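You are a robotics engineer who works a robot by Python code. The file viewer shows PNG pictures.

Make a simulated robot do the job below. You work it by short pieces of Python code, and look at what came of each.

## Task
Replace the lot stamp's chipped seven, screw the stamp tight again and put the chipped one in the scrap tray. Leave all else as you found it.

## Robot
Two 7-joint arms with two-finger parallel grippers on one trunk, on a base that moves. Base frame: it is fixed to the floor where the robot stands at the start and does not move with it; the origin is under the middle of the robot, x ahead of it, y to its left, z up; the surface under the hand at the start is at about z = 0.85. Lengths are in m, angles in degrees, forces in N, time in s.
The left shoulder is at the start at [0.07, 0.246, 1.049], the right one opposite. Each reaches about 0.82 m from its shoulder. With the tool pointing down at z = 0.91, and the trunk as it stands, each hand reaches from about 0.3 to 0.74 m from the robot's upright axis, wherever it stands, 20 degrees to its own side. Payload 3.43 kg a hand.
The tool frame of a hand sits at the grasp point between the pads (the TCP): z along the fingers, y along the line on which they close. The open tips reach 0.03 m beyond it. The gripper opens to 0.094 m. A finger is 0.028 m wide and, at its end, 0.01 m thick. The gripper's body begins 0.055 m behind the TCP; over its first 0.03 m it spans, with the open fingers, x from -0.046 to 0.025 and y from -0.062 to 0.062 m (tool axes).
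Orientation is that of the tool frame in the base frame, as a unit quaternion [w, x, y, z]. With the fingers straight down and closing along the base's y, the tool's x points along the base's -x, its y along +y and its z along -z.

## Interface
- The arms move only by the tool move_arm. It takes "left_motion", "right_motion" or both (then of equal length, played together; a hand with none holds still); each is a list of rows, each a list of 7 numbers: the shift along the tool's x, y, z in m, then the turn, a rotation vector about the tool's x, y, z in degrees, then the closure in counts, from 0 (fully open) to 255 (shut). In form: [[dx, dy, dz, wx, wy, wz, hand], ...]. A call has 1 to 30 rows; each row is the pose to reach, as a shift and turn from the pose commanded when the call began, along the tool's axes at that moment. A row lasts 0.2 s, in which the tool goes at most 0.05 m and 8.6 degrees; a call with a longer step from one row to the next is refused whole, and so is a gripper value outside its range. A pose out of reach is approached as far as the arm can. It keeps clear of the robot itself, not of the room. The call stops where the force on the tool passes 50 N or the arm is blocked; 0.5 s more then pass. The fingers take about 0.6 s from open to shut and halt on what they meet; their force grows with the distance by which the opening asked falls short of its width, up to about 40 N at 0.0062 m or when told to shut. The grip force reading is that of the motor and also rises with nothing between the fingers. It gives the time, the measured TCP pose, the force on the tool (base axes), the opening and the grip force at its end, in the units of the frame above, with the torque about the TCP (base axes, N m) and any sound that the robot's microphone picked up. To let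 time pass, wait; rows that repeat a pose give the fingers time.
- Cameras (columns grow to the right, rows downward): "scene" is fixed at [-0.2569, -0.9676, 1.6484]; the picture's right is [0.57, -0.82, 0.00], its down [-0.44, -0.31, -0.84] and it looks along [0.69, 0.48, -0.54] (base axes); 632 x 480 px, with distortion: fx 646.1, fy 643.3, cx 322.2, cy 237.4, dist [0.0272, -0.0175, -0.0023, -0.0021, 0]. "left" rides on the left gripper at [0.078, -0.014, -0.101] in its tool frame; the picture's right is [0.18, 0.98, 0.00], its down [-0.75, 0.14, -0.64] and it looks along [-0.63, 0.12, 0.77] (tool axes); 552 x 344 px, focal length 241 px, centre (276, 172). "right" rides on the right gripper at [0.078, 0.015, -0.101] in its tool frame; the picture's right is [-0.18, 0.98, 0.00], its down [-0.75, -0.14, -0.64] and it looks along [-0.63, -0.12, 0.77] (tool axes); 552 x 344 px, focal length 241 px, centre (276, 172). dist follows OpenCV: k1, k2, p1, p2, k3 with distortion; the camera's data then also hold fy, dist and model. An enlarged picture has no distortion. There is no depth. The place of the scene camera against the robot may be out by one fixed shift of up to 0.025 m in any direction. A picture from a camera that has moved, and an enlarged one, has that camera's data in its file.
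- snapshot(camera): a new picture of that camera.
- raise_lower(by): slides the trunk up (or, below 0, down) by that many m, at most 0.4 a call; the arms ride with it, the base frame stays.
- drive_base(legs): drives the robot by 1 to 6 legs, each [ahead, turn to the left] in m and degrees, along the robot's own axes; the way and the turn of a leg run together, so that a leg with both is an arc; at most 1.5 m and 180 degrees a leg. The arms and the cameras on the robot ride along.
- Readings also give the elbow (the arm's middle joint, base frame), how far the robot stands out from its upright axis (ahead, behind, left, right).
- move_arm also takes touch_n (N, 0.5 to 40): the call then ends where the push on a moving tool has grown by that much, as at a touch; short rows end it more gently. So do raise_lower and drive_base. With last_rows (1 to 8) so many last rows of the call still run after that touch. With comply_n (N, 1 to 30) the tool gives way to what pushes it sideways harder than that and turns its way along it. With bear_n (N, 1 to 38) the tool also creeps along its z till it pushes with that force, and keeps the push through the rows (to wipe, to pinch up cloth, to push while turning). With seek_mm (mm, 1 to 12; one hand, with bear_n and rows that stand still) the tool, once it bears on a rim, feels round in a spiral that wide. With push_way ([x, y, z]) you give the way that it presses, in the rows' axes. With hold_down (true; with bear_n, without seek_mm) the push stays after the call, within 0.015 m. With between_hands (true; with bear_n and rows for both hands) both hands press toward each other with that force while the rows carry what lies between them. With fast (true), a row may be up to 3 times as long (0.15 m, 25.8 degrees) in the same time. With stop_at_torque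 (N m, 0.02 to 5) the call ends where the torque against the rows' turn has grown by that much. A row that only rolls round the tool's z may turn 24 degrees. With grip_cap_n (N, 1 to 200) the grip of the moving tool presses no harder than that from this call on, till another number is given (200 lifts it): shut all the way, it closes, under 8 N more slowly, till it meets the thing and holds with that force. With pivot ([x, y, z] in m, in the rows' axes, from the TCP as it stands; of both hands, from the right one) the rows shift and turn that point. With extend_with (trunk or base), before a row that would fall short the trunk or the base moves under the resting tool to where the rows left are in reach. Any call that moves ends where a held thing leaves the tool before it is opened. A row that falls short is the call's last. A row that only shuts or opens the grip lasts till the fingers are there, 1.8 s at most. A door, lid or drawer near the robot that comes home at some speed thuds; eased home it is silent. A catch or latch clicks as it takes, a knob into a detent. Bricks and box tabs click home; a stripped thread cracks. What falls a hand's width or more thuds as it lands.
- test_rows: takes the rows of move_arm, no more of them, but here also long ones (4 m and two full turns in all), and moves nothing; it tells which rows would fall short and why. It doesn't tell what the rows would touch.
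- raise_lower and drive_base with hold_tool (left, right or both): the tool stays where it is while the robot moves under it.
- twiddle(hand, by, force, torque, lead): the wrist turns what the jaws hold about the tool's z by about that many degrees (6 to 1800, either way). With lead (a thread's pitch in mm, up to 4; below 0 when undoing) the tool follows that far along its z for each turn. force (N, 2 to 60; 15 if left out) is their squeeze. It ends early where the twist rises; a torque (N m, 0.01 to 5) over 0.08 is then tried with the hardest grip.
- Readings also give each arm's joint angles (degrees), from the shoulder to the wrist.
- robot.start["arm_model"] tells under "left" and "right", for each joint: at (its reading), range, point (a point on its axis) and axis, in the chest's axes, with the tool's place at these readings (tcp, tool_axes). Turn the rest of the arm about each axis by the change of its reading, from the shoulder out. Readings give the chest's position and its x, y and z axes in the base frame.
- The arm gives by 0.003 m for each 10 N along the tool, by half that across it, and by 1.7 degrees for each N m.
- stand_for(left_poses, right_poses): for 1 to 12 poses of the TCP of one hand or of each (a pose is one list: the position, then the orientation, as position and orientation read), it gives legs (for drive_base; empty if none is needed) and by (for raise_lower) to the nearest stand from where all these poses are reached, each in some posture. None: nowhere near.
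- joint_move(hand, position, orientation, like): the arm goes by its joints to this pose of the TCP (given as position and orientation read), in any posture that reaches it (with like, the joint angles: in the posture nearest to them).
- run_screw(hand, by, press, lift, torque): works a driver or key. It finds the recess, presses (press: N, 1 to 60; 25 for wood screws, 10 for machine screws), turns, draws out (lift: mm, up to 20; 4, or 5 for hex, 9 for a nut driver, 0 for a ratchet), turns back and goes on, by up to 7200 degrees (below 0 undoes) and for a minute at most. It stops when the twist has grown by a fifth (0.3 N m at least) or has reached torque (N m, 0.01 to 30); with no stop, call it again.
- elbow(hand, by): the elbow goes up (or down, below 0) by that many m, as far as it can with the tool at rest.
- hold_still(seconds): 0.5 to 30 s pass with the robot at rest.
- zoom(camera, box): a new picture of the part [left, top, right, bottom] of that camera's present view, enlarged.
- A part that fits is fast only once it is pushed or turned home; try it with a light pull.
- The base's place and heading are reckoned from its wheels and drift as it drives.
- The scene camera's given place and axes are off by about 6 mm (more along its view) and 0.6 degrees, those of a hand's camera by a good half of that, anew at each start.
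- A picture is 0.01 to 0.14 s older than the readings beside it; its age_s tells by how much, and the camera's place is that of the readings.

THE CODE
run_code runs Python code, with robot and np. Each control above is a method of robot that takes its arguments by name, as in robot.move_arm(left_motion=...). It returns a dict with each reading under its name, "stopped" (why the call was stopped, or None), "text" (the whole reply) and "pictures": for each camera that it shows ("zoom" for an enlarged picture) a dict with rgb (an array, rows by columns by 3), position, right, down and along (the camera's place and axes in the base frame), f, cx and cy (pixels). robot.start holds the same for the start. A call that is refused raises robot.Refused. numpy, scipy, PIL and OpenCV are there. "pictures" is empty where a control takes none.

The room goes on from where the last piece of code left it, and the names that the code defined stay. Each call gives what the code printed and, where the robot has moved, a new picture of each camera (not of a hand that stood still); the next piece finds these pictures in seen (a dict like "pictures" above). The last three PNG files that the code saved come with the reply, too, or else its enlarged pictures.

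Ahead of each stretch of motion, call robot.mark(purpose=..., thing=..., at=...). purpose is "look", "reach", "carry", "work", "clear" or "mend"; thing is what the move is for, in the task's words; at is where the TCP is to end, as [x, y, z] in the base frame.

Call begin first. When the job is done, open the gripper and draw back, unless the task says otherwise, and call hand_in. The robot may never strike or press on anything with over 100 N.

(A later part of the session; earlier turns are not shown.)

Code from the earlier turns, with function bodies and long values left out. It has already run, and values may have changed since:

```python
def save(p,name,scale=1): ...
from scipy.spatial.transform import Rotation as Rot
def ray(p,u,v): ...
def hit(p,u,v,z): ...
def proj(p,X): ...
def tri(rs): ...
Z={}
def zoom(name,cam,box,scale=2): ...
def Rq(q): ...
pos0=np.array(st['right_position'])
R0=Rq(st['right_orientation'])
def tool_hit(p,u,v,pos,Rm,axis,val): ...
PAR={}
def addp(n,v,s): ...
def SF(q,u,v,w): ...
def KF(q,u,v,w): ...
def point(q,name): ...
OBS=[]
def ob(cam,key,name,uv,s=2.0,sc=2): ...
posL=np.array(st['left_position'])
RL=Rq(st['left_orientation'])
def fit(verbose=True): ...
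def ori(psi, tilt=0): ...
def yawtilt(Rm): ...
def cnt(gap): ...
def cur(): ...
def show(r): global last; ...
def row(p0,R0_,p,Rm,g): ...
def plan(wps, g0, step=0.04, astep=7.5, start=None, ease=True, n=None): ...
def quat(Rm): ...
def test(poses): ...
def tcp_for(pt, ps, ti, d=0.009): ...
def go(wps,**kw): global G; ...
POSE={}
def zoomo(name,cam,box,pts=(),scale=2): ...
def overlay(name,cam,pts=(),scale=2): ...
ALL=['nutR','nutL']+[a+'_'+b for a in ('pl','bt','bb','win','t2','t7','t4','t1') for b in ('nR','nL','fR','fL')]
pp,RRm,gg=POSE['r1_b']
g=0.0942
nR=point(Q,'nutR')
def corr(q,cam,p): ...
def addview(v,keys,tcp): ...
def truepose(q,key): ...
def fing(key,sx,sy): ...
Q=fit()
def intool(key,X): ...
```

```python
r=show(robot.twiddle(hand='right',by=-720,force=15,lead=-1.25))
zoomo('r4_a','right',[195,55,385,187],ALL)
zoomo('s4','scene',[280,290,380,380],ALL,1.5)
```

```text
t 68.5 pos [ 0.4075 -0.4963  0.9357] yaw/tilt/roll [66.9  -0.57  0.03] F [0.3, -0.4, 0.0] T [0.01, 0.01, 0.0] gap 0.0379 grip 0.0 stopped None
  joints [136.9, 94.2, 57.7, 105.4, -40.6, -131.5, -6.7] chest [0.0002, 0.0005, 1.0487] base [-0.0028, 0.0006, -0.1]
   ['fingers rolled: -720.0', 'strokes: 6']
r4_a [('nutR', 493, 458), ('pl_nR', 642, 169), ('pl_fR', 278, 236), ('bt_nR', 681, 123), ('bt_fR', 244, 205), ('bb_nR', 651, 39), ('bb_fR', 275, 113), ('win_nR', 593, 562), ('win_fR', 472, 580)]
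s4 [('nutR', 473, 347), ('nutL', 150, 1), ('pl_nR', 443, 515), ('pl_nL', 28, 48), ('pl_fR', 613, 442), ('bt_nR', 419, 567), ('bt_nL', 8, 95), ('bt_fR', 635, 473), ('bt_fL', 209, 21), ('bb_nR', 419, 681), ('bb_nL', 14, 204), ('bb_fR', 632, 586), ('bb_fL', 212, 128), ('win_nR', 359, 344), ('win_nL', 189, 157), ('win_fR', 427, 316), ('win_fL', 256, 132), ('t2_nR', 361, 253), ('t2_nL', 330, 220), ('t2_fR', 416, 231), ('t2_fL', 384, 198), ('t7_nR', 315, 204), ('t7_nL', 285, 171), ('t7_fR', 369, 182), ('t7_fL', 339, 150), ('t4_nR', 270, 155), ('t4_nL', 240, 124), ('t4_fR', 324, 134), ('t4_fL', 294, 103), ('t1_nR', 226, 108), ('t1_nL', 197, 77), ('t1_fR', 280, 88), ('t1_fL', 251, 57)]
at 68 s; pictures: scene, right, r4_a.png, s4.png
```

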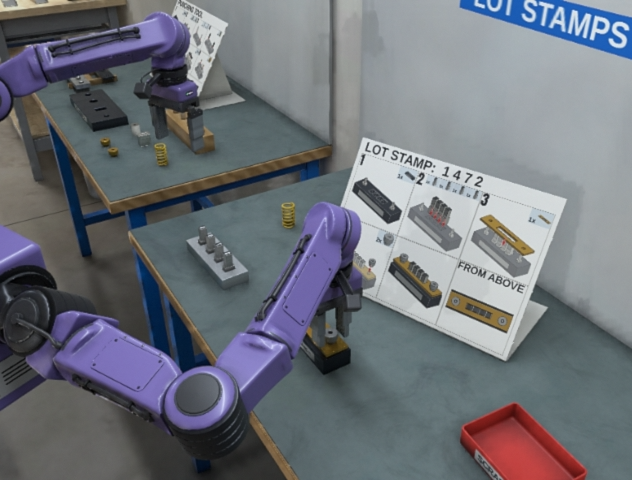

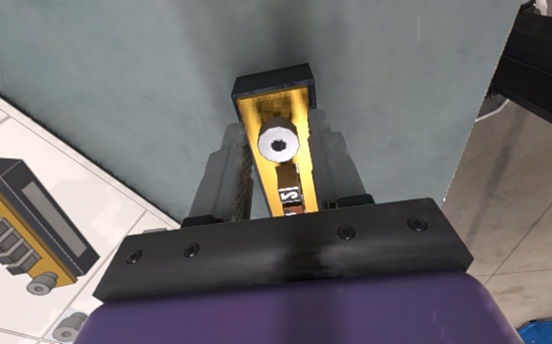

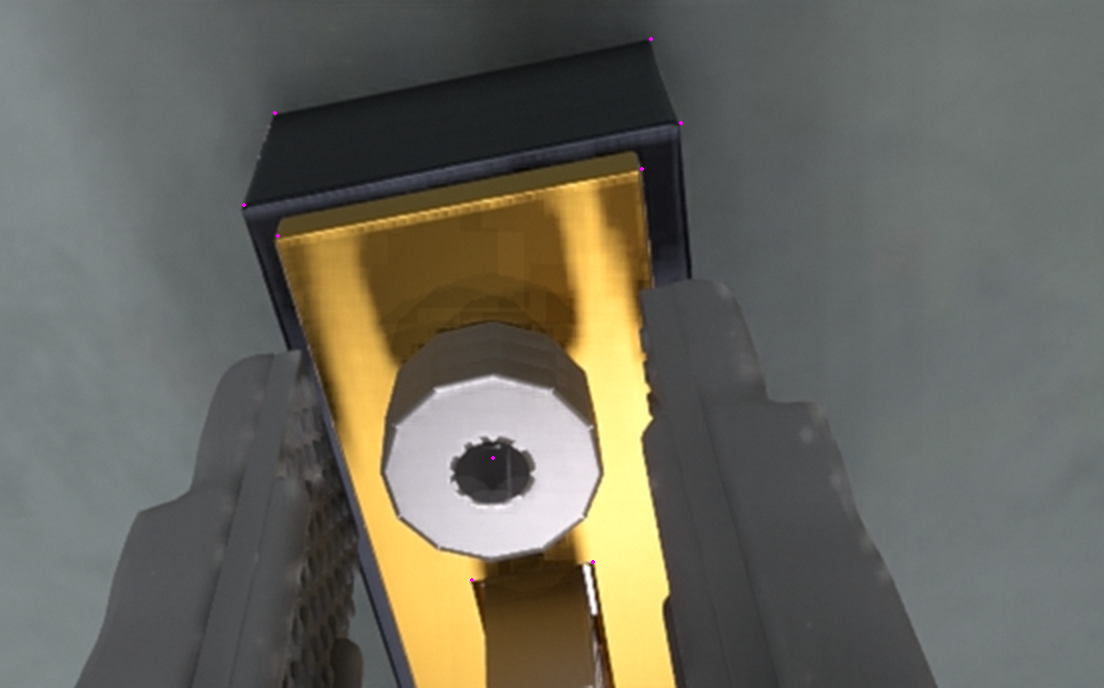

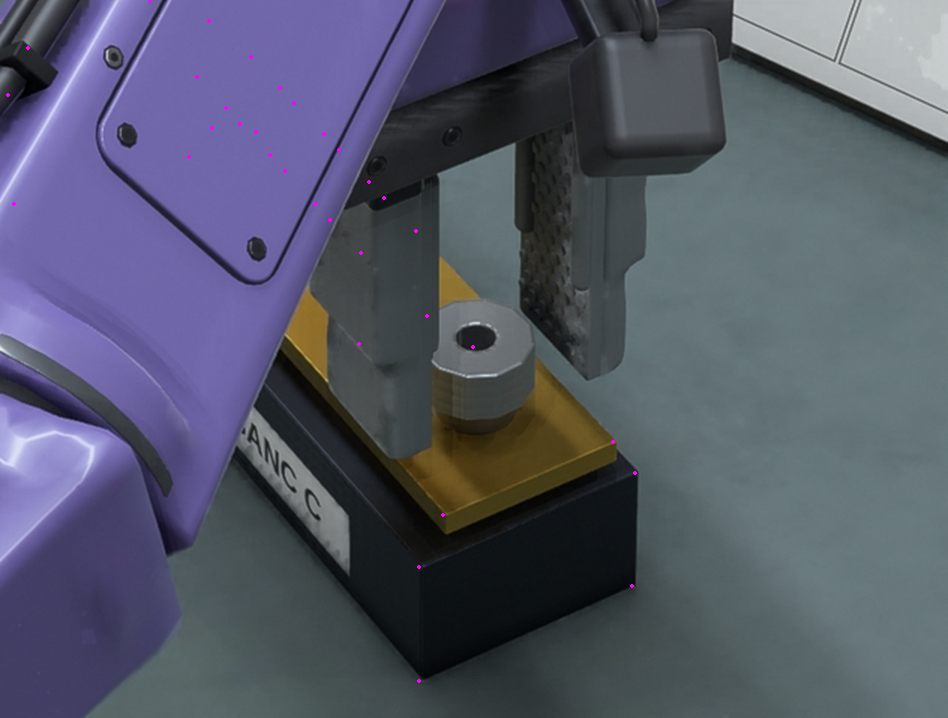

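```python
import time
t_=time.time()
r=show(robot.twiddle(hand='right',by=-1800,force=15,lead=-1.25))
print(time.time()-t_)
zoomo('r5_a','right',[195,55,385,187],ALL)
zoomo('s5','scene',[280,290,380,380],['nutR','pl_nR','pl_fR','bb_nR'],1.5)
```

```text
t 131.6 pos [ 0.4086 -0.4964  0.944 ] yaw/tilt/roll [-142.91   -0.22   -0.44] F [0.5, -0.1, -0.9] T [-0.01, -0.02, 0.0] gap 0.0234 grip 12.6 stopped it has come off its thread and is still held
  joints [143.0, 93.4, 52.6, 104.5, -38.2, -134.6, -154.5] chest [0.0003, 0.0005, 1.0487] base [-0.0028, 0.0006, -0.1]
   ['fingers rolled: -870.0', 'strokes: 6', 'stopped: it has come off its thread and is still held']
78.85863161087036
r5_a [('nutR', 470, 434), ('pl_nR', 461, 540), ('pl_fR', 700, 375), ('bt_nR', 433, 515), ('bt_fR', 724, 308), ('bb_nR', 439, 406), ('bb_fR', 694, 213), ('win_nR', 241, 213), ('win_fR', 343, 118), ('t2_nR', 207, 279), ('t2_nL', 110, 187), ('t2_fR', 298, 196), ('t2_fL', 201, 96), ('t7_nR', 59, 139), ('t7_fR', 150, 43)]
s5 [('nutR', 473, 347), ('pl_nR', 443, 515), ('pl_fR', 613, 442), ('bb_nR', 419, 681)]
at 132 s; pictures: scene, right, r5_a.png, s5.png
```

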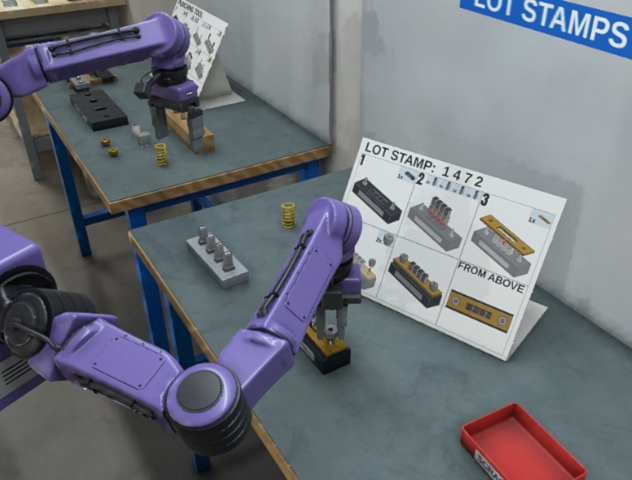

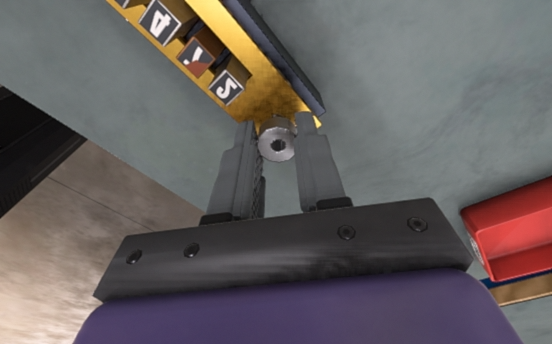

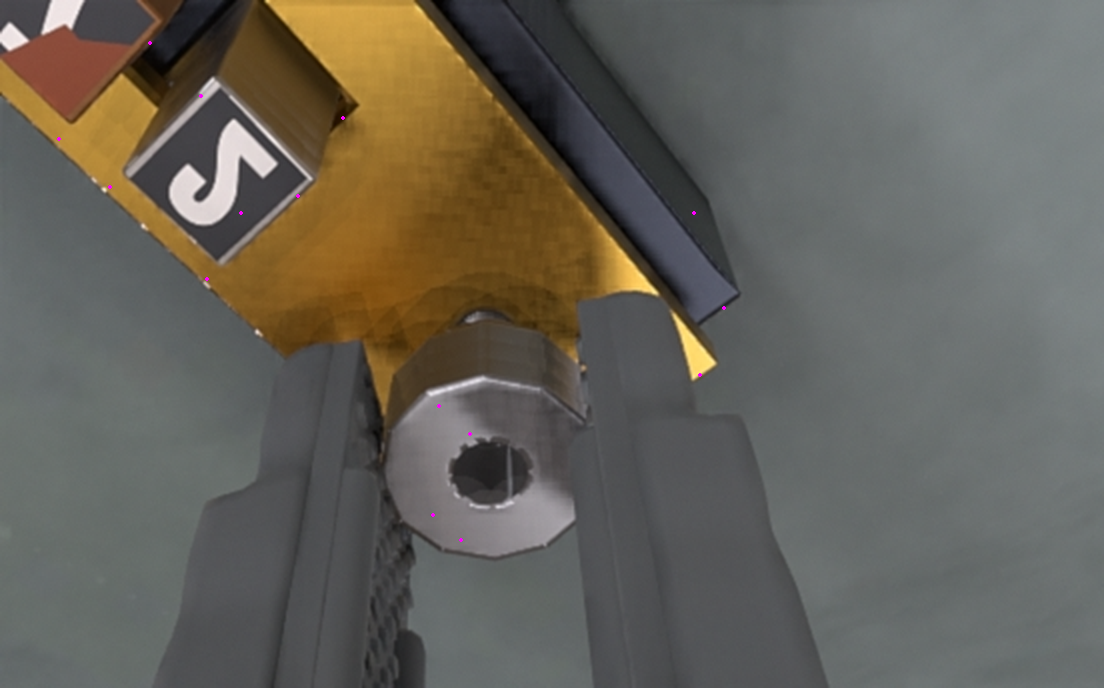

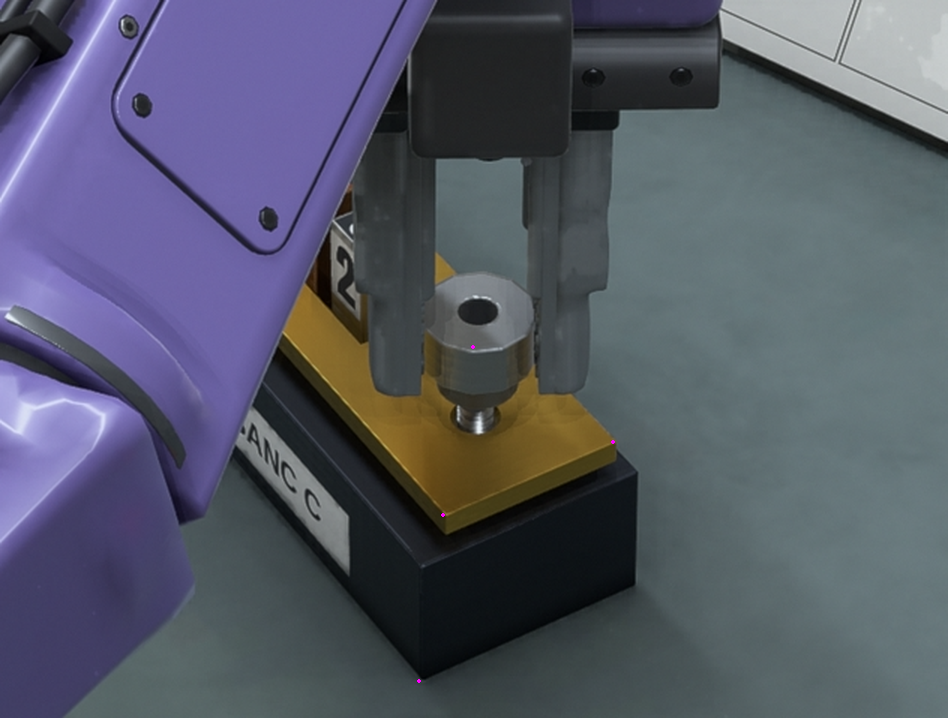

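```python
addview('v3',['r3_a'],POSE['r3_a'][0]);addview('v4',['r4_a'],POSE['r4_a'][0]);addview('v5',['r5_a'],POSE['r5_a'][0])
for n,uv in {'pl_nR':(637,175),'pl_fR':(272,247),'bt_nR':(677,126),'bt_fR':(237,216),'bb_nR':(645,44),'bb_fR':(269,124),'nutR':(490,467)}.items(): ob('right','r3_a',n,uv,2.5)
for n,uv in {'pl_nR':(642,170),'pl_fR':(278,239),'bt_nR':(681,123),'bt_fR':(245,207),'bb_nR':(651,40),'bb_fR':(276,115),'win_nR':(592,562),'win_fR':(472,581)}.items(): ob('right','r4_a',n,uv,2.5)
for n,uv in {'pl_fR':(717,364),'bt_fR':(740,295),'bb_fR':(708,199),'win_fR':(359,105),'t2_nR':(221,265),'t2_nL':(124,174),'t2_fR':(314,180),'t2_fL':(216,78),'t7_nR':(72,123),'t7_fR':(165,24)}.items(): ob('right','r5_a',n,uv,2.5)
Q=fit()
for n in ['nutR','nutL','t7_cc','k7_cc']: print(n,point(Q,n))
offR=dict(pos=cur()[0].copy(),psi=yawtilt(cur()[1])[0]%360)
p=cur()[0]; ps=offR['psi']; G=255
parkR=SF(Q,-0.147,0,0.040)
robot.mark(purpose='carry',thing='right thumb nut, to the bench',at=list(map(float,parkR)))
m=SF(Q,-0.112,0,0)
r=go([(p+[0,0,0.016],ps,0,255),(np.array([m[0],m[1],p[2]+0.018]),ps-6,0,255),(parkR+[0,0,0.045],ps-15,0,255),(parkR+[0,0,0.006],ps-15,0,255)],step=0.02)
r=show(robot.move_arm(right_motion=[[0,0,d,0,0,0,255] for d in (0.002,0.004,0.006,0.008,0.010)],touch_n=3))
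zoomo('r6_a','right',[195,55,385,187],ALL)
```

```text
rms 0.6467445081388774
right_tx=-1.11(0.35) right_rx=0.10(0.12) right_ty=-1.46(0.49) right_ry=0.13(0.10) right_tz=-1.47(0.78) right_rz=0.18(0.10) left_tx=-1.66(1.49) left_rx=0.17(0.20) left_ty=-1.58(1.31) left_ry=-0.24(0.21) left_tz=1.24(1.24) left_rz=0.06(0.19) scene_tx=-6.81(2.90) scene_rx=-0.27(0.14) scene_ty=6.88(3.16) scene_ry=-0.59(0.14) scene_tz=-29.18(3.10) scene_rz=-0.13(0.09) sx=435.83(0.36) sy=-429.29(0.32) z0=847.59(0.93) sth=-22.87(0.10) bl=94.77(0.22) bw=27.85(0.10) bh=33.82(0.33) pl=94.87(0.22) pw=21.79(0.10) ph=45.95(0.33) nd=72.16(0.21) nh=66.10(0.43) pitch=19.95(0.07) tw=6.68(0.05) td=7.12(0.04) th=70.16(0.37) wl=38.50(0.15) ww=8.96(0.10) kx=510.74(0.82) ky=-125.58(0.86) kth=-20.76(0.11) kl=89.41(0.30) kw=29.75(0.13) kh=26.37(0.45) kp=40.02(0.13) kt=64.60(0.44) fw=13.90(0.21) fo=0.46(0.27) fz=29.95(0.49) v0_dx=-0.14(0.40) v0_rx=0.04(0.08) v0_dy=-0.16(0.41) v0_ry=0.01(0.09) v0_dz=0.78(0.43) v0_rz=-0.02(0.07) v1_dx=0.11(0.28) v1_rx=-0.02(0.09) v1_dy=0.11(0.30) v1_ry=0.01(0.09) v1_dz=-0.87(0.37) v1_rz=0.05(0.08) v2_dx=0.75(0.30) v2_rx=0.02(0.09) v2_dy=0.39(0.30) v2_ry=-0.02(0.09) v2_dz=0.21(0.38) v2_rz=0.05(0.09) v3_dx=0.06(0.29) v3_rx=-0.00(0.10) v3_dy=-0.91(0.33) v3_ry=0.02(0.09) v3_dz=-0.11(0.42) v3_rz=-0.06(0.10) v4_dx=0.21(0.29) v4_rx=-0.01(0.10) v4_dy=-0.18(0.31) v4_ry=-0.00(0.10) v4_dz=0.07(0.40) v4_rz=-0.01(0.09) v5_dx=-1.40(0.62) v5_rx=0.02(0.10) v5_dy=0.76(0.48) v5_ry=0.05(0.10) v5_dz=-0.05(0.39) v5_rz=-0.03(0.09)
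  big s0_stamp win_nL [-1.8805 -2.5844]
  big r1_b fn [2.764  0.0209]
nutR [ 0.4078 -0.4958  0.9137]
nutL [ 0.4639 -0.3628  0.9137]
t7_cc [ 0.4319 -0.4385  0.9177]
k7_cc [ 0.5036 -0.1443  0.9122]
t 134.0 pos [ 0.3767 -0.5634  0.8946] yaw/tilt/roll [-158.1    -0.04    0.22] F [0.7, -0.5, 0.0] T [-0.01, 0.01, 0.01] gap 0.0229 grip 38.1 stopped None
  joints [145.5, 105.3, 50.2, 101.6, -49.2, -135.7, -151.5] chest [0.0002, 0.0005, 1.0487] base [-0.0028, 0.0006, -0.1]
   ["right joints allow a turn about the tool's z of: [330.0, -30.0]"]
t 135.5 pos [ 0.3771 -0.5633  0.8884] yaw/tilt/roll [-158.1    -0.16    0.2 ] F [-1.6, -0.9, 0.5] T [0.04, 0.0, -0.01] gap 0.0229 grip 37.6 stopped stopped in row 5 (right hand): the force on the tool changed by as much as was asked; the commanded pose now lies on the row's line, as far along as the tool got
  joints [145.7, 105.6, 49.3, 101.5, -50.5, -134.3, -152.6] chest [0.0001, 0.0007, 1.0487] base [-0.0028, 0.0006, -0.1]
   ["right joints allow a turn about the tool's z of: [330.0, -30.0]", "stopped in row 5 (right hand): the force on the tool changed by as much as was asked; the commanded pose now lies on the row's line, as far along as the tool got"]
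r6_a [('pl_fR', 79, 134), ('bt_fR', 143, 19), ('bb_nR', 10, 338)]
at 136 s; pictures: scene, right, r6_a.png
```

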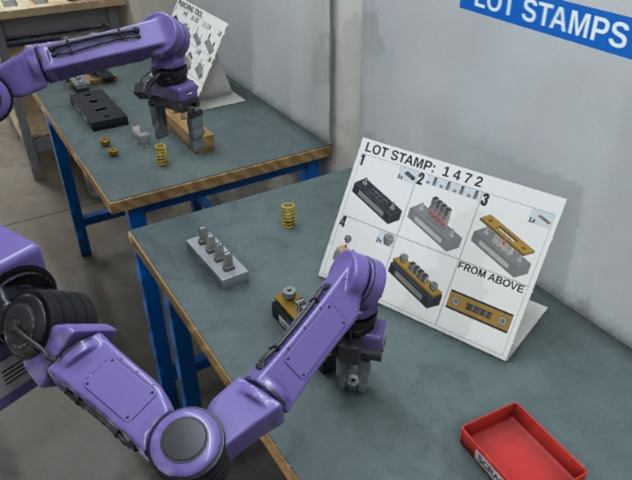

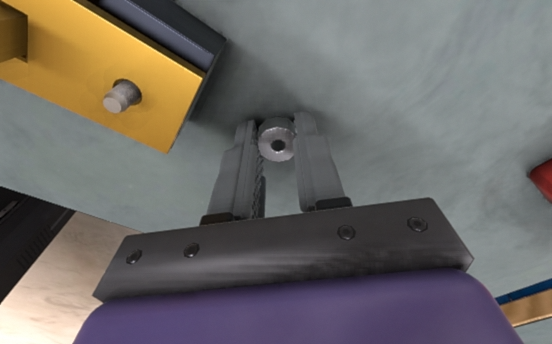

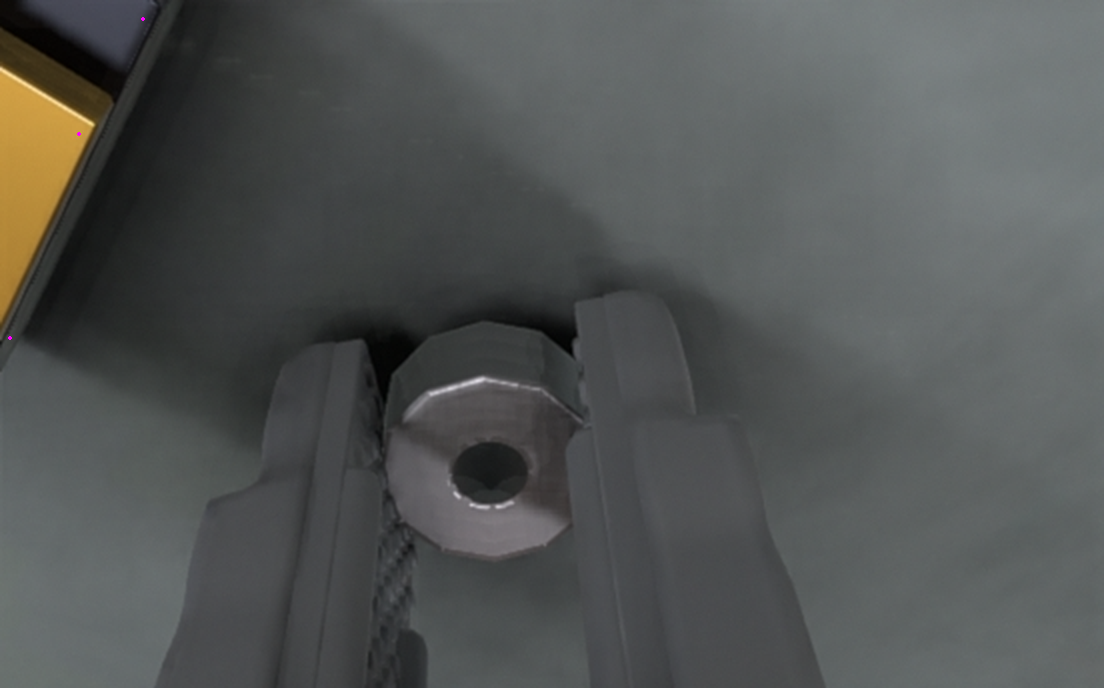

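```python
parkRp=dict(pos=cur()[0].copy(),psi=yawtilt(cur()[1])[0]%360)
zoomo('r6_b','right',[20,15,250,160],ALL)
```

```text
r6_b [('nutR', 382, 482), ('pl_nR', 692, 663), ('pl_fR', 857, 312), ('bt_nR', 712, 636), ('bt_fR', 915, 207), ('bb_nR', 794, 497), ('bb_fR', 975, 123), ('win_nR', 43, 236), ('win_fR', 48, 19)]
at 136 s; pictures: r6_b.png
```

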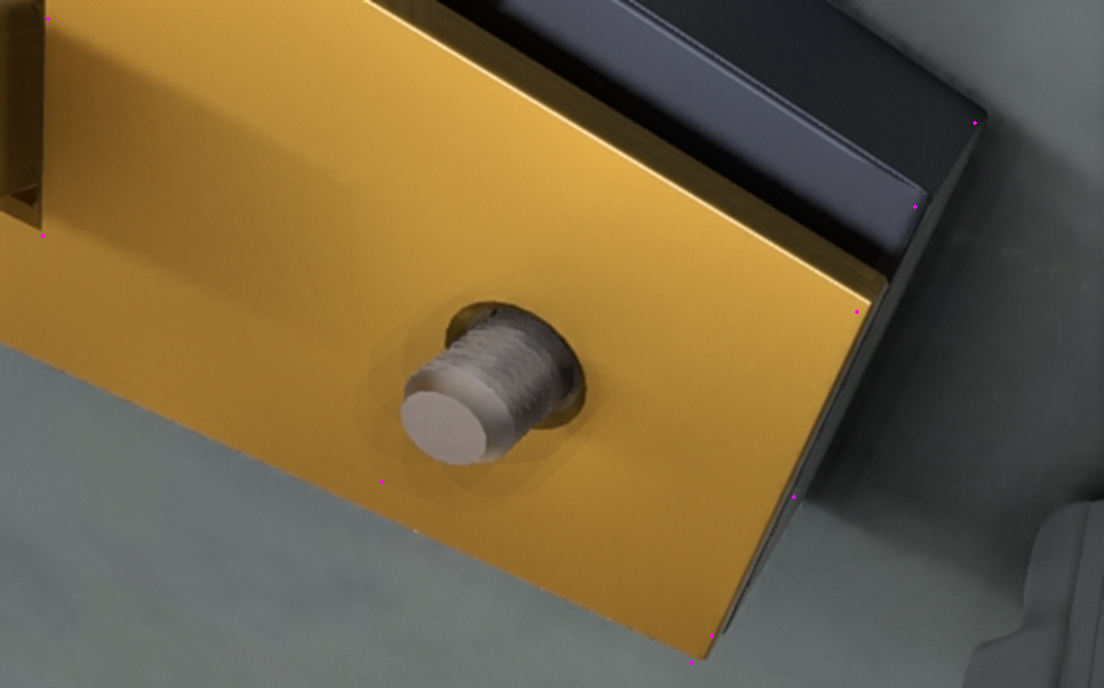

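```python
addp('fx',0,0.001);addp('fy',0,0.001);addp('sh',0.058,0.01)
def fing(key,sx,sy):
    def f(q):
        p,Rm=truepose(q,key); return p+Rm@np.array([sx*q['fw']+q['fx'],sy*(POSE[key][2]/2+q['fo'])+q['fy'],q['fz']])
    return f
OBS[:]=[o for o in OBS if isinstance(o[2],str)]
for key,sx,sy,uv in [('r0_f1',1,-1,(613,101)),('r0_f1',-1,-1,(716,336)),('r0_f2',1,1,(208,85)),('r0_f2',-1,1,(203,369)),('r1_b',1,-1,(215,58)),('r1_b',-1,-1,(291,300)),('r1_a',1,1,(802,475)),('r2_a',1,1,(676,220)),('r2_a',1,-1,(298,289))]: ob('right',key,fing(key,sx,sy),uv,5)
addview('v6',['r6_a','r6_b'],POSE['r6_a'][0])
for n,uv in {'pl_nR':(706,660),'pl_fR':(871,304),'bt_fR':(929,197),'bb_fR':(988,116),'win_nR':(42,231)}.items(): ob('right','r6_b',n,uv,2.5)
studR=lambda q:SF(q,-q['nd'],0,q['sh']); studL=lambda q:SF(q,q['nd'],0,q['sh'])
ob('right','r6_b',studR,(444,427),2.5); ob('right','r6_b',lambda q:SF(q,-q['nd'],0,q['ph']),(515,363),4)
Q=fit()
for n in ['nutR','nutL','t7_cc','k7_cc']: print(n,point(Q,n))
nL=point(Q,'nutL')
c=corr(Q,'right',Z['r0_stamp'])
V=[(841,500),(852,472),(878,450),(911,444),(942,452),(964,475),(969,502),(957,531),(931,550),(899,556),(868,547),(846,527)]
W=np.array([hit(c,u/2,v/2,nL[2]) for u,v in V]); m=W.mean(0); print(m,np.degrees(np.arctan2((W-m)[:,1],(W-m)[:,0]))%30)
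p=cur()[0]; ps=parkRp['psi']
robot.mark(purpose='clear',thing='right thumb nut',at=list(map(float,p+[0,0,0.08])))
r=show(robot.move_arm(right_motion=[[0,0,0,0,0,0,cnt(0.038)]])); G=cnt(0.038)
robot.mark(purpose='reach',thing='left thumb nut of the lot stamp',at=list(map(float,nL+[0,0,0.02])))
r=go([(p+[0,0,0.03],ps,0,G),(SF(Q,-0.125,0,0.118),ps-22,0,G),(SF(Q,-0.02,0,0.128),ps-85,0,G),(nL+[0,0,0.055],67,0,G)],step=0.035)
zoomo('r7_a','right',[195,55,385,187],ALL)
```

```text
rms 0.63676434335164
right_tx=-2.34(0.39) right_rx=0.05(0.11) right_ty=-0.40(0.81) right_ry=0.23(0.12) right_tz=-1.96(0.93) right_rz=0.13(0.12) left_tx=-2.65(1.72) left_rx=0.20(0.20) left_ty=-1.22(1.53) left_ry=-0.24(0.22) left_tz=0.08(1.38) left_rz=-0.01(0.19) scene_tx=-3.57(3.08) scene_rx=-0.20(0.14) scene_ty=7.02(3.18) scene_ry=-0.74(0.16) scene_tz=-25.49(3.77) scene_rz=-0.20(0.12) sx=436.28(0.30) sy=-429.71(0.32) z0=849.85(1.35) sth=-22.75(0.15) bl=94.46(0.28) bw=27.72(0.11) bh=33.61(0.32) pl=94.59(0.27) pw=21.67(0.10) ph=45.75(0.33) nd=71.81(0.22) nh=65.61(0.43) pitch=19.89(0.08) tw=6.67(0.05) td=7.10(0.04) th=69.79(0.38) wl=38.41(0.15) ww=8.97(0.10) kx=510.41(1.07) ky=-126.66(1.13) kth=-20.65(0.15) kl=89.22(0.34) kw=29.65(0.14) kh=26.23(0.46) kp=39.95(0.15) kt=64.30(0.47) fw=14.04(0.23) fo=0.86(0.33) fz=30.02(0.49) v0_dx=0.07(0.41) v0_rx=0.03(0.08) v0_dy=0.03(0.40) v0_ry=0.00(0.08) v0_dz=0.55(0.48) v0_rz=0.01(0.07) v1_dx=-0.17(0.28) v1_rx=-0.03(0.09) v1_dy=0.10(0.30) v1_ry=0.01(0.09) v1_dz=-0.72(0.35) v1_rz=0.08(0.08) v2_dx=0.55(0.30) v2_rx=0.01(0.09) v2_dy=0.60(0.31) v2_ry=-0.02(0.09) v2_dz=0.44(0.38) v2_rz=0.05(0.09) v3_dx=-0.16(0.29) v3_rx=-0.01(0.10) v3_dy=-0.82(0.33) v3_ry=0.02(0.10) v3_dz=-0.03(0.41) v3_rz=-0.05(0.10) v4_dx=-0.00(0.28) v4_rx=-0.01(0.10) v4_dy=-0.10(0.31) v4_ry=0.00(0.10)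 v4_dz=0.19(0.39) v4_rz=-0.01(0.09) v5_dx=-0.19(0.37) v5_rx=-0.01(0.10) v5_dy=-0.18(0.38) v5_ry=0.03(0.10) v5_dz=-0.02(0.38) v5_rz=-0.04(0.09) fx=-1.14(0.72) fy=-1.46(0.32) sh=57.87(0.50) v6_dx=-0.00(0.38) v6_rx=-0.03(0.10) v6_dy=0.40(0.40) v6_ry=0.00(0.10) v6_dz=-0.45(0.40) v6_rz=-0.03(0.09)
  big s0_stamp win_nL [-2.0097 -2.6466]
  big r0_f1 fn [-2.9492 -0.7211]
nutR [ 0.4085 -0.4959  0.9155]
nutL [ 0.464  -0.3635  0.9155]
t7_cc [ 0.4324 -0.4389  0.9196]
k7_cc [ 0.5034 -0.1453  0.9141]
[ 0.4642 -0.3634  0.9155] [18.1513 18.5166 17.7553 18.3753 18.843  16.8611 18.4734 17.6838 18.2548 18.5275 17.1609 16.7405]
t 136.5 pos [ 0.3772 -0.5636  0.888 ] yaw/tilt/roll [-158.1    -0.16    0.2 ] F [0.3, 0.8, 0.7] T [-0.02, 0.03, 0.01] gap 0.0383 grip 0.1 stopped None
  joints [145.7, 105.6, 49.2, 101.4, -50.6, -134.3, -152.7] chest [0.0002, 0.0005, 1.0487] base [-0.0028, 0.0006, -0.1]
   ["right joints allow a turn about the tool's z of: [330.0, -30.0]"]
t 141.7 pos [ 0.4639 -0.3655  0.9719] yaw/tilt/roll [67.16 -0.16  0.03] F [0.0, -0.3, 0.4] T [-0.01, 0.01, 0.01] gap 0.0383 grip 0.1 stopped None
  joints [136.9, 70.5, 54.3, 105.4, -34.5, -116.9, 3.0] chest [0.0002, 0.0005, 1.0487] base [-0.0028, 0.0006, -0.1]
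   ["right joints allow a turn about the tool's z of: [250.0, -180.0]"]
r7_a [('nutL', 511, 329), ('pl_nL', 665, 374), ('pl_fL', 402, 418), ('bt_nL', 692, 331), ('bt_fL', 371, 387), ('bb_nL', 668, 247), ('bb_fL', 381, 299), ('win_nL', 531, 24), ('win_fL', 400, 51), ('t1_nL', 520, 68), ('t1_fL', 403, 91)]
at 142 s; pictures: scene, right, r7_a.png
```

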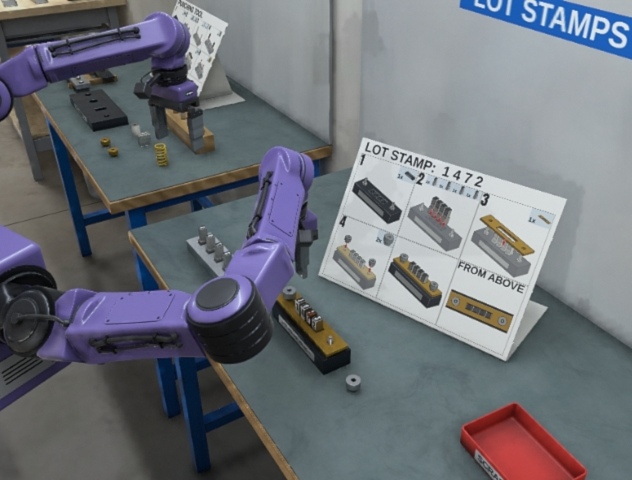

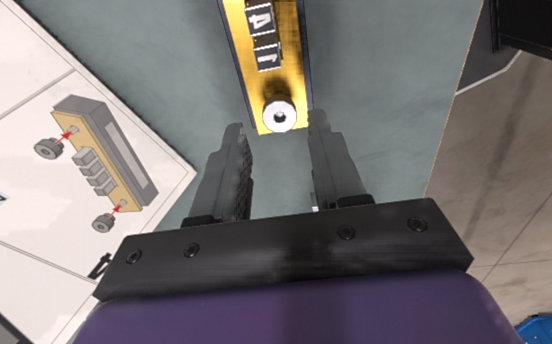

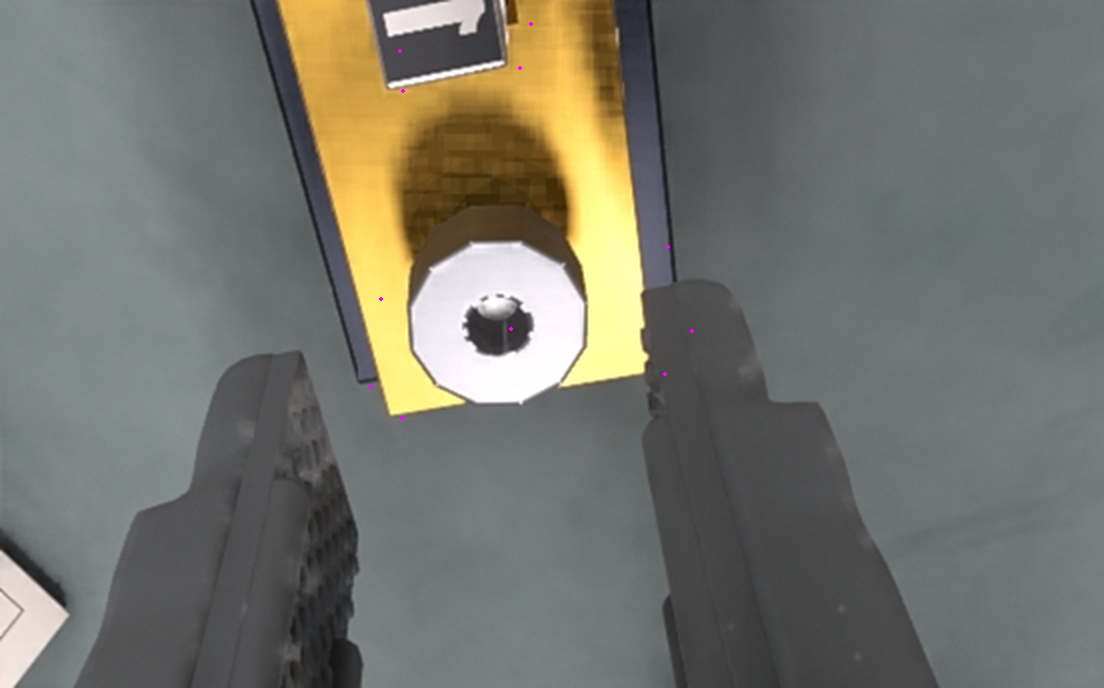

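```python
PAR['fx']=(0,0.0001);PAR['fy']=(0,0.0001)
def addview(v,keys,tcp):
    for k in keys: Z[k]['view']=v; Z[k]['tcp']=tcp
    for a in 'xyz': addp(v+'_d'+a,0,0.0011); addp(v+'_r'+a,0,np.radians(0.15))
for n in list(PAR):
    if n[0]=='v' and '_d' in n: PAR[n]=(0,0.0011)
    if n[0]=='v' and '_r' in n: PAR[n]=(0,np.radians(0.15))
addview('v7',['r7_a'],POSE['r7_a'][0])
for n,uv in {'nutL':(498,324),'pl_fL':(390,415),'bt_fL':(358,382),'t1_nL':(507,65),'t1_fL':(388,89),'win_nL':(518,23)}.items(): ob('right','r7_a',n,uv,2.5)
for key,sx,sy,uv in [('r7_a',1,1,(641,290)),('r7_a',1,-1,(302,350))]: ob('right',key,fing(key,sx,sy),uv,5)
# the gripped nut lies on the tool's axis
addp('gz5',0.02,0.003);addp('gz6',0.02,0.003)
def onaxis(key,zn):
    def f(q):
        p,Rm=truepose(q,key); return p+Rm@np.array([0,0,q[zn]])
    return f
ob('right','r5_a',onaxis('r5_a','gz5'),(490,472),2)
ob('right','r6_a',lambda q:(lambda p,Rm:p+Rm[:,2]*((q['z0']+q['nh']-q['ph']-p[2])/Rm[2,2]))(*truepose(q,'r6_a')),(490,472),2.5)
_fit=fit
def fit():
    import io,contextlib
    b=io.StringIO()
    with contextlib.redirect_stdout(b): q=_fit()
    for l in b.getvalue().split('\n'):
        print(' '.join(w for w in l.split(' ') if not (w.startswith(('left_','scene_')) or (w[:1]=='v' and '_r' in w))))
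    return q
Q=fit()
print('nutR gripped',intool('r3_a',point(Q,'nutR')))
d=intool('r7_a',point(Q,'nutL')); print('nutL now',d)
c=corr(Q,'right',Z['r7_a']); nL=point(Q,'nutL')
V=[(472,242),(522,242),(564,263),(585,301),(585,347),(562,384),(521,403),(472,402),(435,384),(412,346),(410,304),(431,266)]
W=np.array([hit(c,u/2,v/2,nL[2]) for u,v in V]); m=W.mean(0); print(m,nL,np.degrees(np.arctan2((W-m)[:,1],(W-m)[:,0]))%30)
```

```text
rms 0.8168821319965697
right_tx=-1.69(0.41) right_rx=0.06(0.12) right_ty=-1.51(0.51) right_ry=0.20(0.13) right_tz=-1.19(0.84) right_rz=0.23(0.13) sx=436.46(0.46) sy=-429.41(0.48) z0=846.99(1.00) sth=-22.87(0.16) bl=94.98(0.35) bw=27.91(0.13) bh=33.90(0.32) pl=95.12(0.35) pw=21.81(0.11) ph=46.19(0.33) nd=72.14(0.28) nh=66.00(0.46) pitch=20.00(0.09) tw=6.71(0.05) td=7.14(0.05) th=70.30(0.41) wl=38.62(0.18) ww=9.03(0.10) kx=511.66(1.16) ky=-124.74(1.36) kth=-20.76(0.17) kl=89.74(0.39) kw=29.83(0.15) kh=26.45(0.47) kp=40.17(0.17) kt=64.76(0.50) fw=13.98(0.21) fo=0.36(0.27) fz=29.94(0.48) v0_dx=-0.07(0.68) v0_dy=0.11(0.66) v0_dz=1.31(0.75) v1_dx=0.23(0.46) v1_dy=-0.27(0.50) v1_dz=-0.89(0.52) v2_dx=0.79(0.48) v2_dy=0.09(0.50) v2_dz=0.25(0.57) v3_dx=0.12(0.48) v3_dy=-1.40(0.53) v3_dz=-0.02(0.68) v4_dx=0.27(0.47) v4_dy=-0.63(0.52) v4_dz=0.18(0.63) v5_dx=-0.49(0.62) v5_dy=0.37(0.57) v5_dz=-0.33(0.62) fx=-0.00(0.10) fy=-0.26(0.19) sh=58.39(0.50) v6_dx=-0.38(0.62) v6_dy=0.64(0.64) v6_dz=-0.79(0.62) v7_dx=-0.48(0.58) v7_dy=1.21(0.64) v7_dz=0.63(0.85) gz5=20.23(0.72) gz6=20.00(3.00)
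  big s0_stamp win_nL [-1.9845 -2.7734]
  big r1_b fn [3.1641 0.0803]
  big r2_a fn [2.706  0.5164]
  big r7_a fn [2.8017 0.5805]
  big r5_a fn [-3.1772  0.032 ]
  big r6_a fn [-8.1218  1.0942]

nutR gripped [-0.0017 -0.001   0.0218]
nutL now [-0.0014 -0.0005  0.0595]
[ 0.4646 -0.3629  0.913 ] [ 0.4645 -0.3629  0.913 ] [12.5225 12.0339 12.5856 13.4673 11.2728 11.7801 12.3493  9.9242 12.2538 10.903  11.1313 12.1233]
at 142 s; pictures: none, as the robot has not moved
```

```python
for k in ['r0_f1','r1_a','r2_a','r3_a','r4_a','r5_a','r6_a','r6_b','r7_a']:
    p,Rm,g=POSE[k]; z=Z[k]; print(k,Rm.T@(z['position']-p),Rm.T@z['along'],Rm.T@z['right'],z['f'],z['cx'],z['cy'],z['age_s'])
```

```text
r0_f1 [ 0.0758  0.0142 -0.1003] [-0.6304 -0.1193  0.7671] [-0.1855  0.9826  0.0003] 827.6 571.8 196.1 0.135
r1_a [ 0.078   0.0133 -0.1027] [-0.6326 -0.1186  0.7654] [-0.1853  0.9827 -0.0009] 885.3 261.3 468.2 0.132
r2_a [ 0.0774  0.013  -0.0999] [-0.6329 -0.1185  0.7651] [-0.1834  0.9831  0.0006] 737.8 248.4 297.7 0.132
r3_a [ 0.0757  0.0132 -0.1005] [-0.6313 -0.1172  0.7666] [-0.1823  0.9832  0.0004] 627.0 239.5 304.9 0.142
r4_a [ 0.0771  0.0137 -0.1015] [-0.633  -0.1174  0.7651] [-0.1802  0.9836  0.002 ] 627.0 239.5 304.9 0.128
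r5_a [ 0.0775  0.0152 -0.1019] [-0.6299 -0.1188  0.7676] [-0.1841  0.983   0.001 ] 627.0 239.5 304.9 0.141
r6_a [ 0.078   0.017  -0.1023] [-0.6291 -0.1183  0.7683] [-0.1836  0.9831  0.0011] 627.0 239.5 304.9 0.122
r6_b [ 0.078   0.017  -0.1023] [-0.6291 -0.1183  0.7683] [-0.1836  0.9831  0.0011] 570.8 610.5 372.5 0.122
r7_a [ 0.0775  0.0126 -0.1014] [-0.6297 -0.1193  0.7677] [-0.1862  0.9824 -0.    ] 627.0 239.5 304.9 0.136
at 142 s; pictures: none, as the robot has not moved
```

```python
KS=['r0_f1','r1_a','r2_a','r3_a','r4_a','r5_a','r6_a','r7_a']
def camM(z):
    M=np.stack([z['right'],z['down'],z['along']],1); U,_,Vt=np.linalg.svd(M); return U@Vt
RC=Rot.from_matrix([POSE[k][1].T@camM(Z[k]) for k in KS]).mean().as_matrix()
def camtool(z):
    Rm=camM(z)@RC.T; return z['position']-Rm@TC,Rm
TC=np.mean([(camM(Z[k])@RC.T).T@(Z[k]['position']-POSE[k][0]) for k in KS],0); print(TC)
def truepose(q,key):
    p,Rm=camtool(Z[key]); v=Z[key].get('view')
    if v and (v+'_dx') in q:
        dR=Rot.from_rotvec([q[v+'_r'+a] for a in 'xyz']).as_matrix(); c0=Z[key]['tcp']
        return c0+dR@(p-c0)+np.array([q[v+'_d'+a] for a in 'xyz']),dR@Rm
    return p,Rm
Q=fit()
for k in KS: print(k,'read',POSE[k][0],'cam',camtool(Z[k])[0],'fit',truepose(Q,k)[0],np.round(yawtilt(camtool(Z[k])[1]),2))
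print('nutR gripped',intool('r3_a',point(Q,'nutR')))
d=intool('r7_a',point(Q,'nutL')); print('nutL now',d)
```

```text
[ 0.0771  0.014  -0.1013]
rms 0.5658385633255153
right_tx=-1.45(0.35) right_rx=0.05(0.12) right_ty=-1.28(0.50) right_ry=0.20(0.13) right_tz=-1.86(0.82) right_rz=0.15(0.13) sx=436.15(0.47) sy=-429.67(0.48) z0=848.63(0.99) sth=-22.80(0.16) bl=94.68(0.35) bw=27.80(0.13) bh=33.63(0.32) pl=94.81(0.34) pw=21.73(0.11) ph=45.78(0.32) nd=71.97(0.28) nh=65.73(0.46) pitch=19.95(0.09) tw=6.69(0.05) td=7.12(0.04) th=69.87(0.40) wl=38.53(0.18) ww=8.99(0.10) kx=510.72(1.12) ky=-125.90(1.36) kth=-20.69(0.16) kl=89.45(0.39) kw=29.73(0.15) kh=26.27(0.46) kp=40.05(0.17) kt=64.43(0.49) fw=13.83(0.20) fo=0.72(0.22) fz=30.00(0.48) v0_dx=0.09(0.68) v0_dy=-0.58(0.66) v0_dz=0.97(0.73) v1_dx=0.50(0.47) v1_dy=-0.06(0.49) v1_dz=-0.91(0.51) v2_dx=1.16(0.49) v2_dy=0.26(0.48) v2_dz=0.30(0.58) v3_dx=0.42(0.49) v3_dy=-1.18(0.52) v3_dz=0.12(0.68) v4_dx=0.58(0.48) v4_dy=-0.38(0.51) v4_dz=0.22(0.63) v5_dx=-1.13(0.63) v5_dy=0.26(0.53) v5_dz=-0.14(0.61) fx=-0.01(0.10) fy=-0.00(0.09) sh=57.81(0.49) v6_dx=-1.05(0.63) v6_dy=1.02(0.61) v6_dz=-1.06(0.63) v7_dx=-0.52(0.58) v7_dy=1.11(0.63) v7_dz=0.65(0.85) gz5=19.23(0.71) gz6=20.00(3.00)
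  big s0_stamp win_nL [-2.0155 -2.6364]

r0_f1 read [ 0.363  -0.3855  1.1175] cam [ 0.3643 -0.3855  1.1164] fit [ 0.3643 -0.386   1.1174] [0.02 0.04 0.02]
r1_a read [ 0.4088 -0.4967  0.9742] cam [ 0.4092 -0.4976  0.9757] fit [ 0.4097 -0.4977  0.9748] [67.16 -0.12  0.06]
r2_a read [ 0.4072 -0.4961  0.9347] cam [ 0.408  -0.4967  0.9335] fit [ 0.4092 -0.4965  0.9338] [57.51 -0.09  0.13]
r3_a read [ 0.4068 -0.4957  0.9348] cam [ 0.408  -0.4946  0.934 ] fit [ 0.4084 -0.4958  0.9341] [66.93 -0.03  0.27]
r4_a read [ 0.4075 -0.4963  0.9357] cam [ 0.4078 -0.4961  0.936 ] fit [ 0.4084 -0.4965  0.9363] [67.12 -0.69 -0.07]
r5_a read [ 0.4086 -0.4964  0.944 ] cam [ 0.4098 -0.497   0.9445] fit [ 0.4086 -0.4968  0.9443] [-142.93   -0.13   -0.45]
r6_a read [ 0.3771 -0.5633  0.8884] cam [ 0.3792 -0.5656  0.8892] fit [ 0.3782 -0.5646  0.8881] [-158.09   -0.      0.2 ]
r7_a read [ 0.4639 -0.3655  0.9719] cam [ 0.465  -0.3666  0.9719] fit [ 0.4645 -0.3655  0.9725] [67.01 -0.07  0.08]
nutR gripped [ 0.0003 -0.      0.0197]
nutL now [-0.0017  0.0012  0.0582]
at 142 s; pictures: none, as the robot has not moved
```

```python
def rel(sh,rot=(0,0,0),g=None,n=4,g1=None):
    # eased straight relative move in the tool frame
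    g=G if g is None else g; g1=g if g1 is None else g1
    w=np.ones(n)
    if n>2: w[0]=0.55;w[-1]=0.45
    t=np.cumsum(w)/w.sum()
    return [[*map(float,np.array(sh)*a),*map(float,np.array(rot,float)*a),float(g+(g1-g)*a)] for a in t]
rows=rel(d-[0,0,0.0195],(0,0,10),n=4,g1=cnt(0.034)); rows+= [rows[-1][:6]+[cnt(0.034)],rows[-1][:6]+[255]]
r=show(robot.move_arm(right_motion=rows)); G=255
robot.mark(purpose='work',thing='left thumb nut: unscrew',at=list(map(float,cur()[0])))
r=show(robot.move_arm(right_motion=[[0,0,0,0,0,-a,255] for a in (2,4,6,8,10)],stop_at_torque=1.2))
zoomo('r8_a','right',[195,55,385,187],ALL)
```

```text
t 143.5 pos [ 0.4631 -0.3623  0.9344] yaw/tilt/roll [56.97 -0.05  0.1 ] F [-0.8, 0.6, -0.1] T [-0.04, 0.0, -0.02] gap 0.0238 grip 39.5 stopped None
  joints [133.3, 71.8, 53.3, 107.7, -40.5, -110.9, 10.8] chest [0.0004, -0.0001, 1.0482] base [-0.0028, 0.0006, -0.1]
   ["right joints allow a turn about the tool's z of: [250.0, -190.0]"]
t 145.1 pos [ 0.4629 -0.3624  0.9344] yaw/tilt/roll [67.   -0.38  0.16] F [1.0, -0.2, 0.3] T [-0.01, 0.02, -0.06] gap 0.0238 grip 39.9 stopped None
  joints [132.5, 72.2, 54.2, 107.7, -40.6, -111.1, 0.8] chest [0.0003, -0.0001, 1.0482] base [-0.0028, 0.0006, -0.1]
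   ["right joints allow a turn about the tool's z of: [260.0, -180.0]"]
r8_a [('nutL', 484, 461), ('pl_nL', 670, 492), ('pl_fL', 361, 541), ('bt_nL', 701, 436), ('bt_fL', 326, 497), ('bb_nL', 672, 325), ('bb_fL', 343, 382), ('win_nL', 506, 94), ('win_fL', 346, 126), ('t1_nR', 460, 13), ('t1_nL', 488, 162), ('t1_fR', 302, 46), ('t1_fL', 341, 191)]
at 145 s; pictures: scene, right, r8_a.png
```

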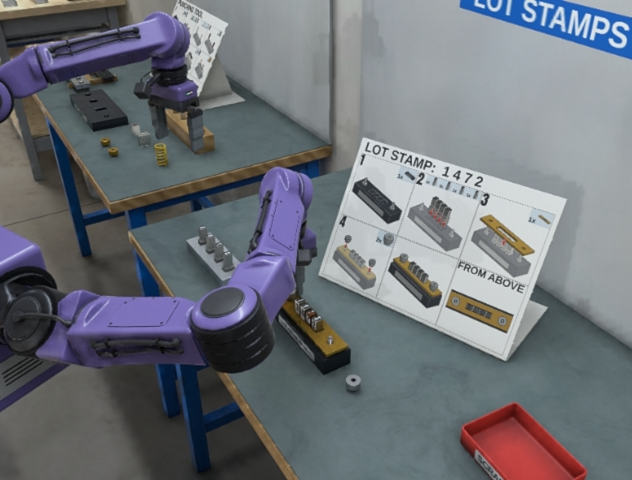

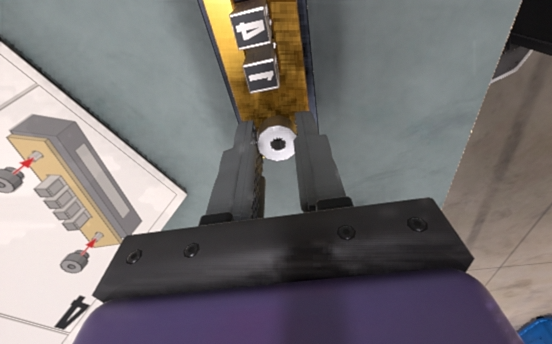

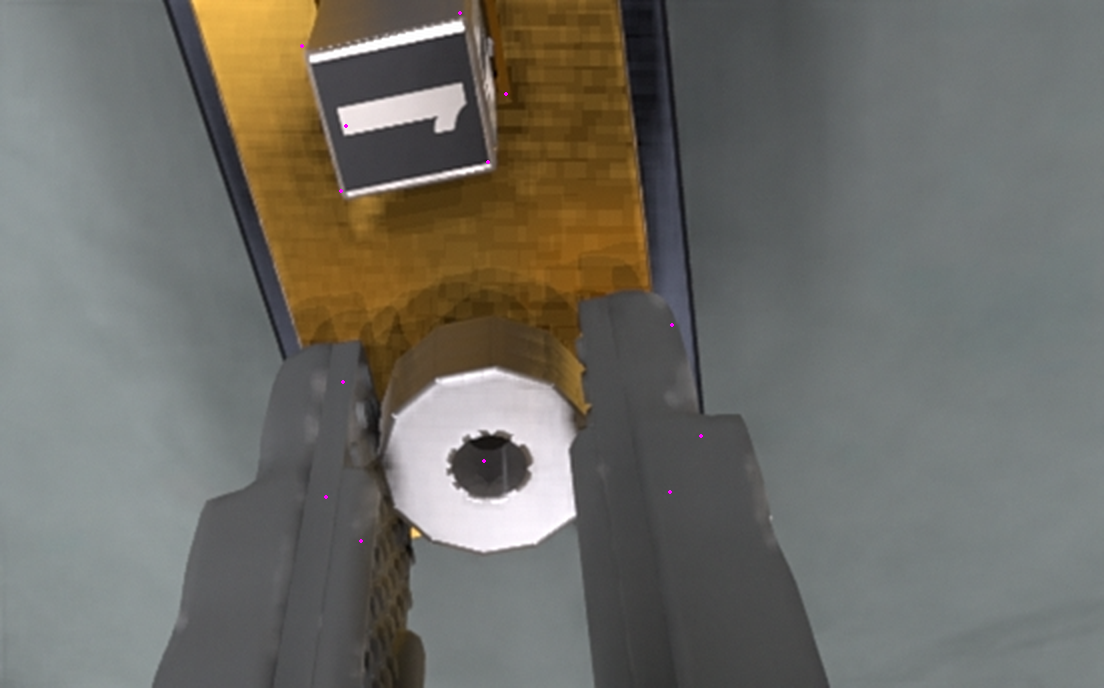

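```python
r=show(robot.twiddle(hand='right',by=-1800,force=15,lead=-1.25))
zoomo('r9_a','right',[195,55,385,187],ALL)
```

```text
t 207.6 pos [ 0.4634 -0.3635  0.938 ] yaw/tilt/roll [-132.97   -0.15   -0.81] F [-1.0, -0.7, -0.4] T [0.02, 0.02, 0.04] gap 0.0379 grip 0.0 stopped None
  joints [148.5, 65.9, 34.6, 106.9, -37.5, -102.8, -165.8] chest [0.0005, -0.0001, 1.0477] base [-0.0028, 0.0006, -0.1]
   ['fingers rolled: -880.0', 'strokes: 6']
r9_a [('nutL', 487, 459), ('pl_nL', 247, 314), ('pl_fL', 550, 137), ('bt_nL', 226, 294), ('bt_fL', 591, 76), ('bb_nL', 261, 196), ('win_nL', 550, 575), ('win_fL', 661, 525), ('t1_fL', 673, 652)]
at 208 s; pictures: scene, right, r9_a.png
```

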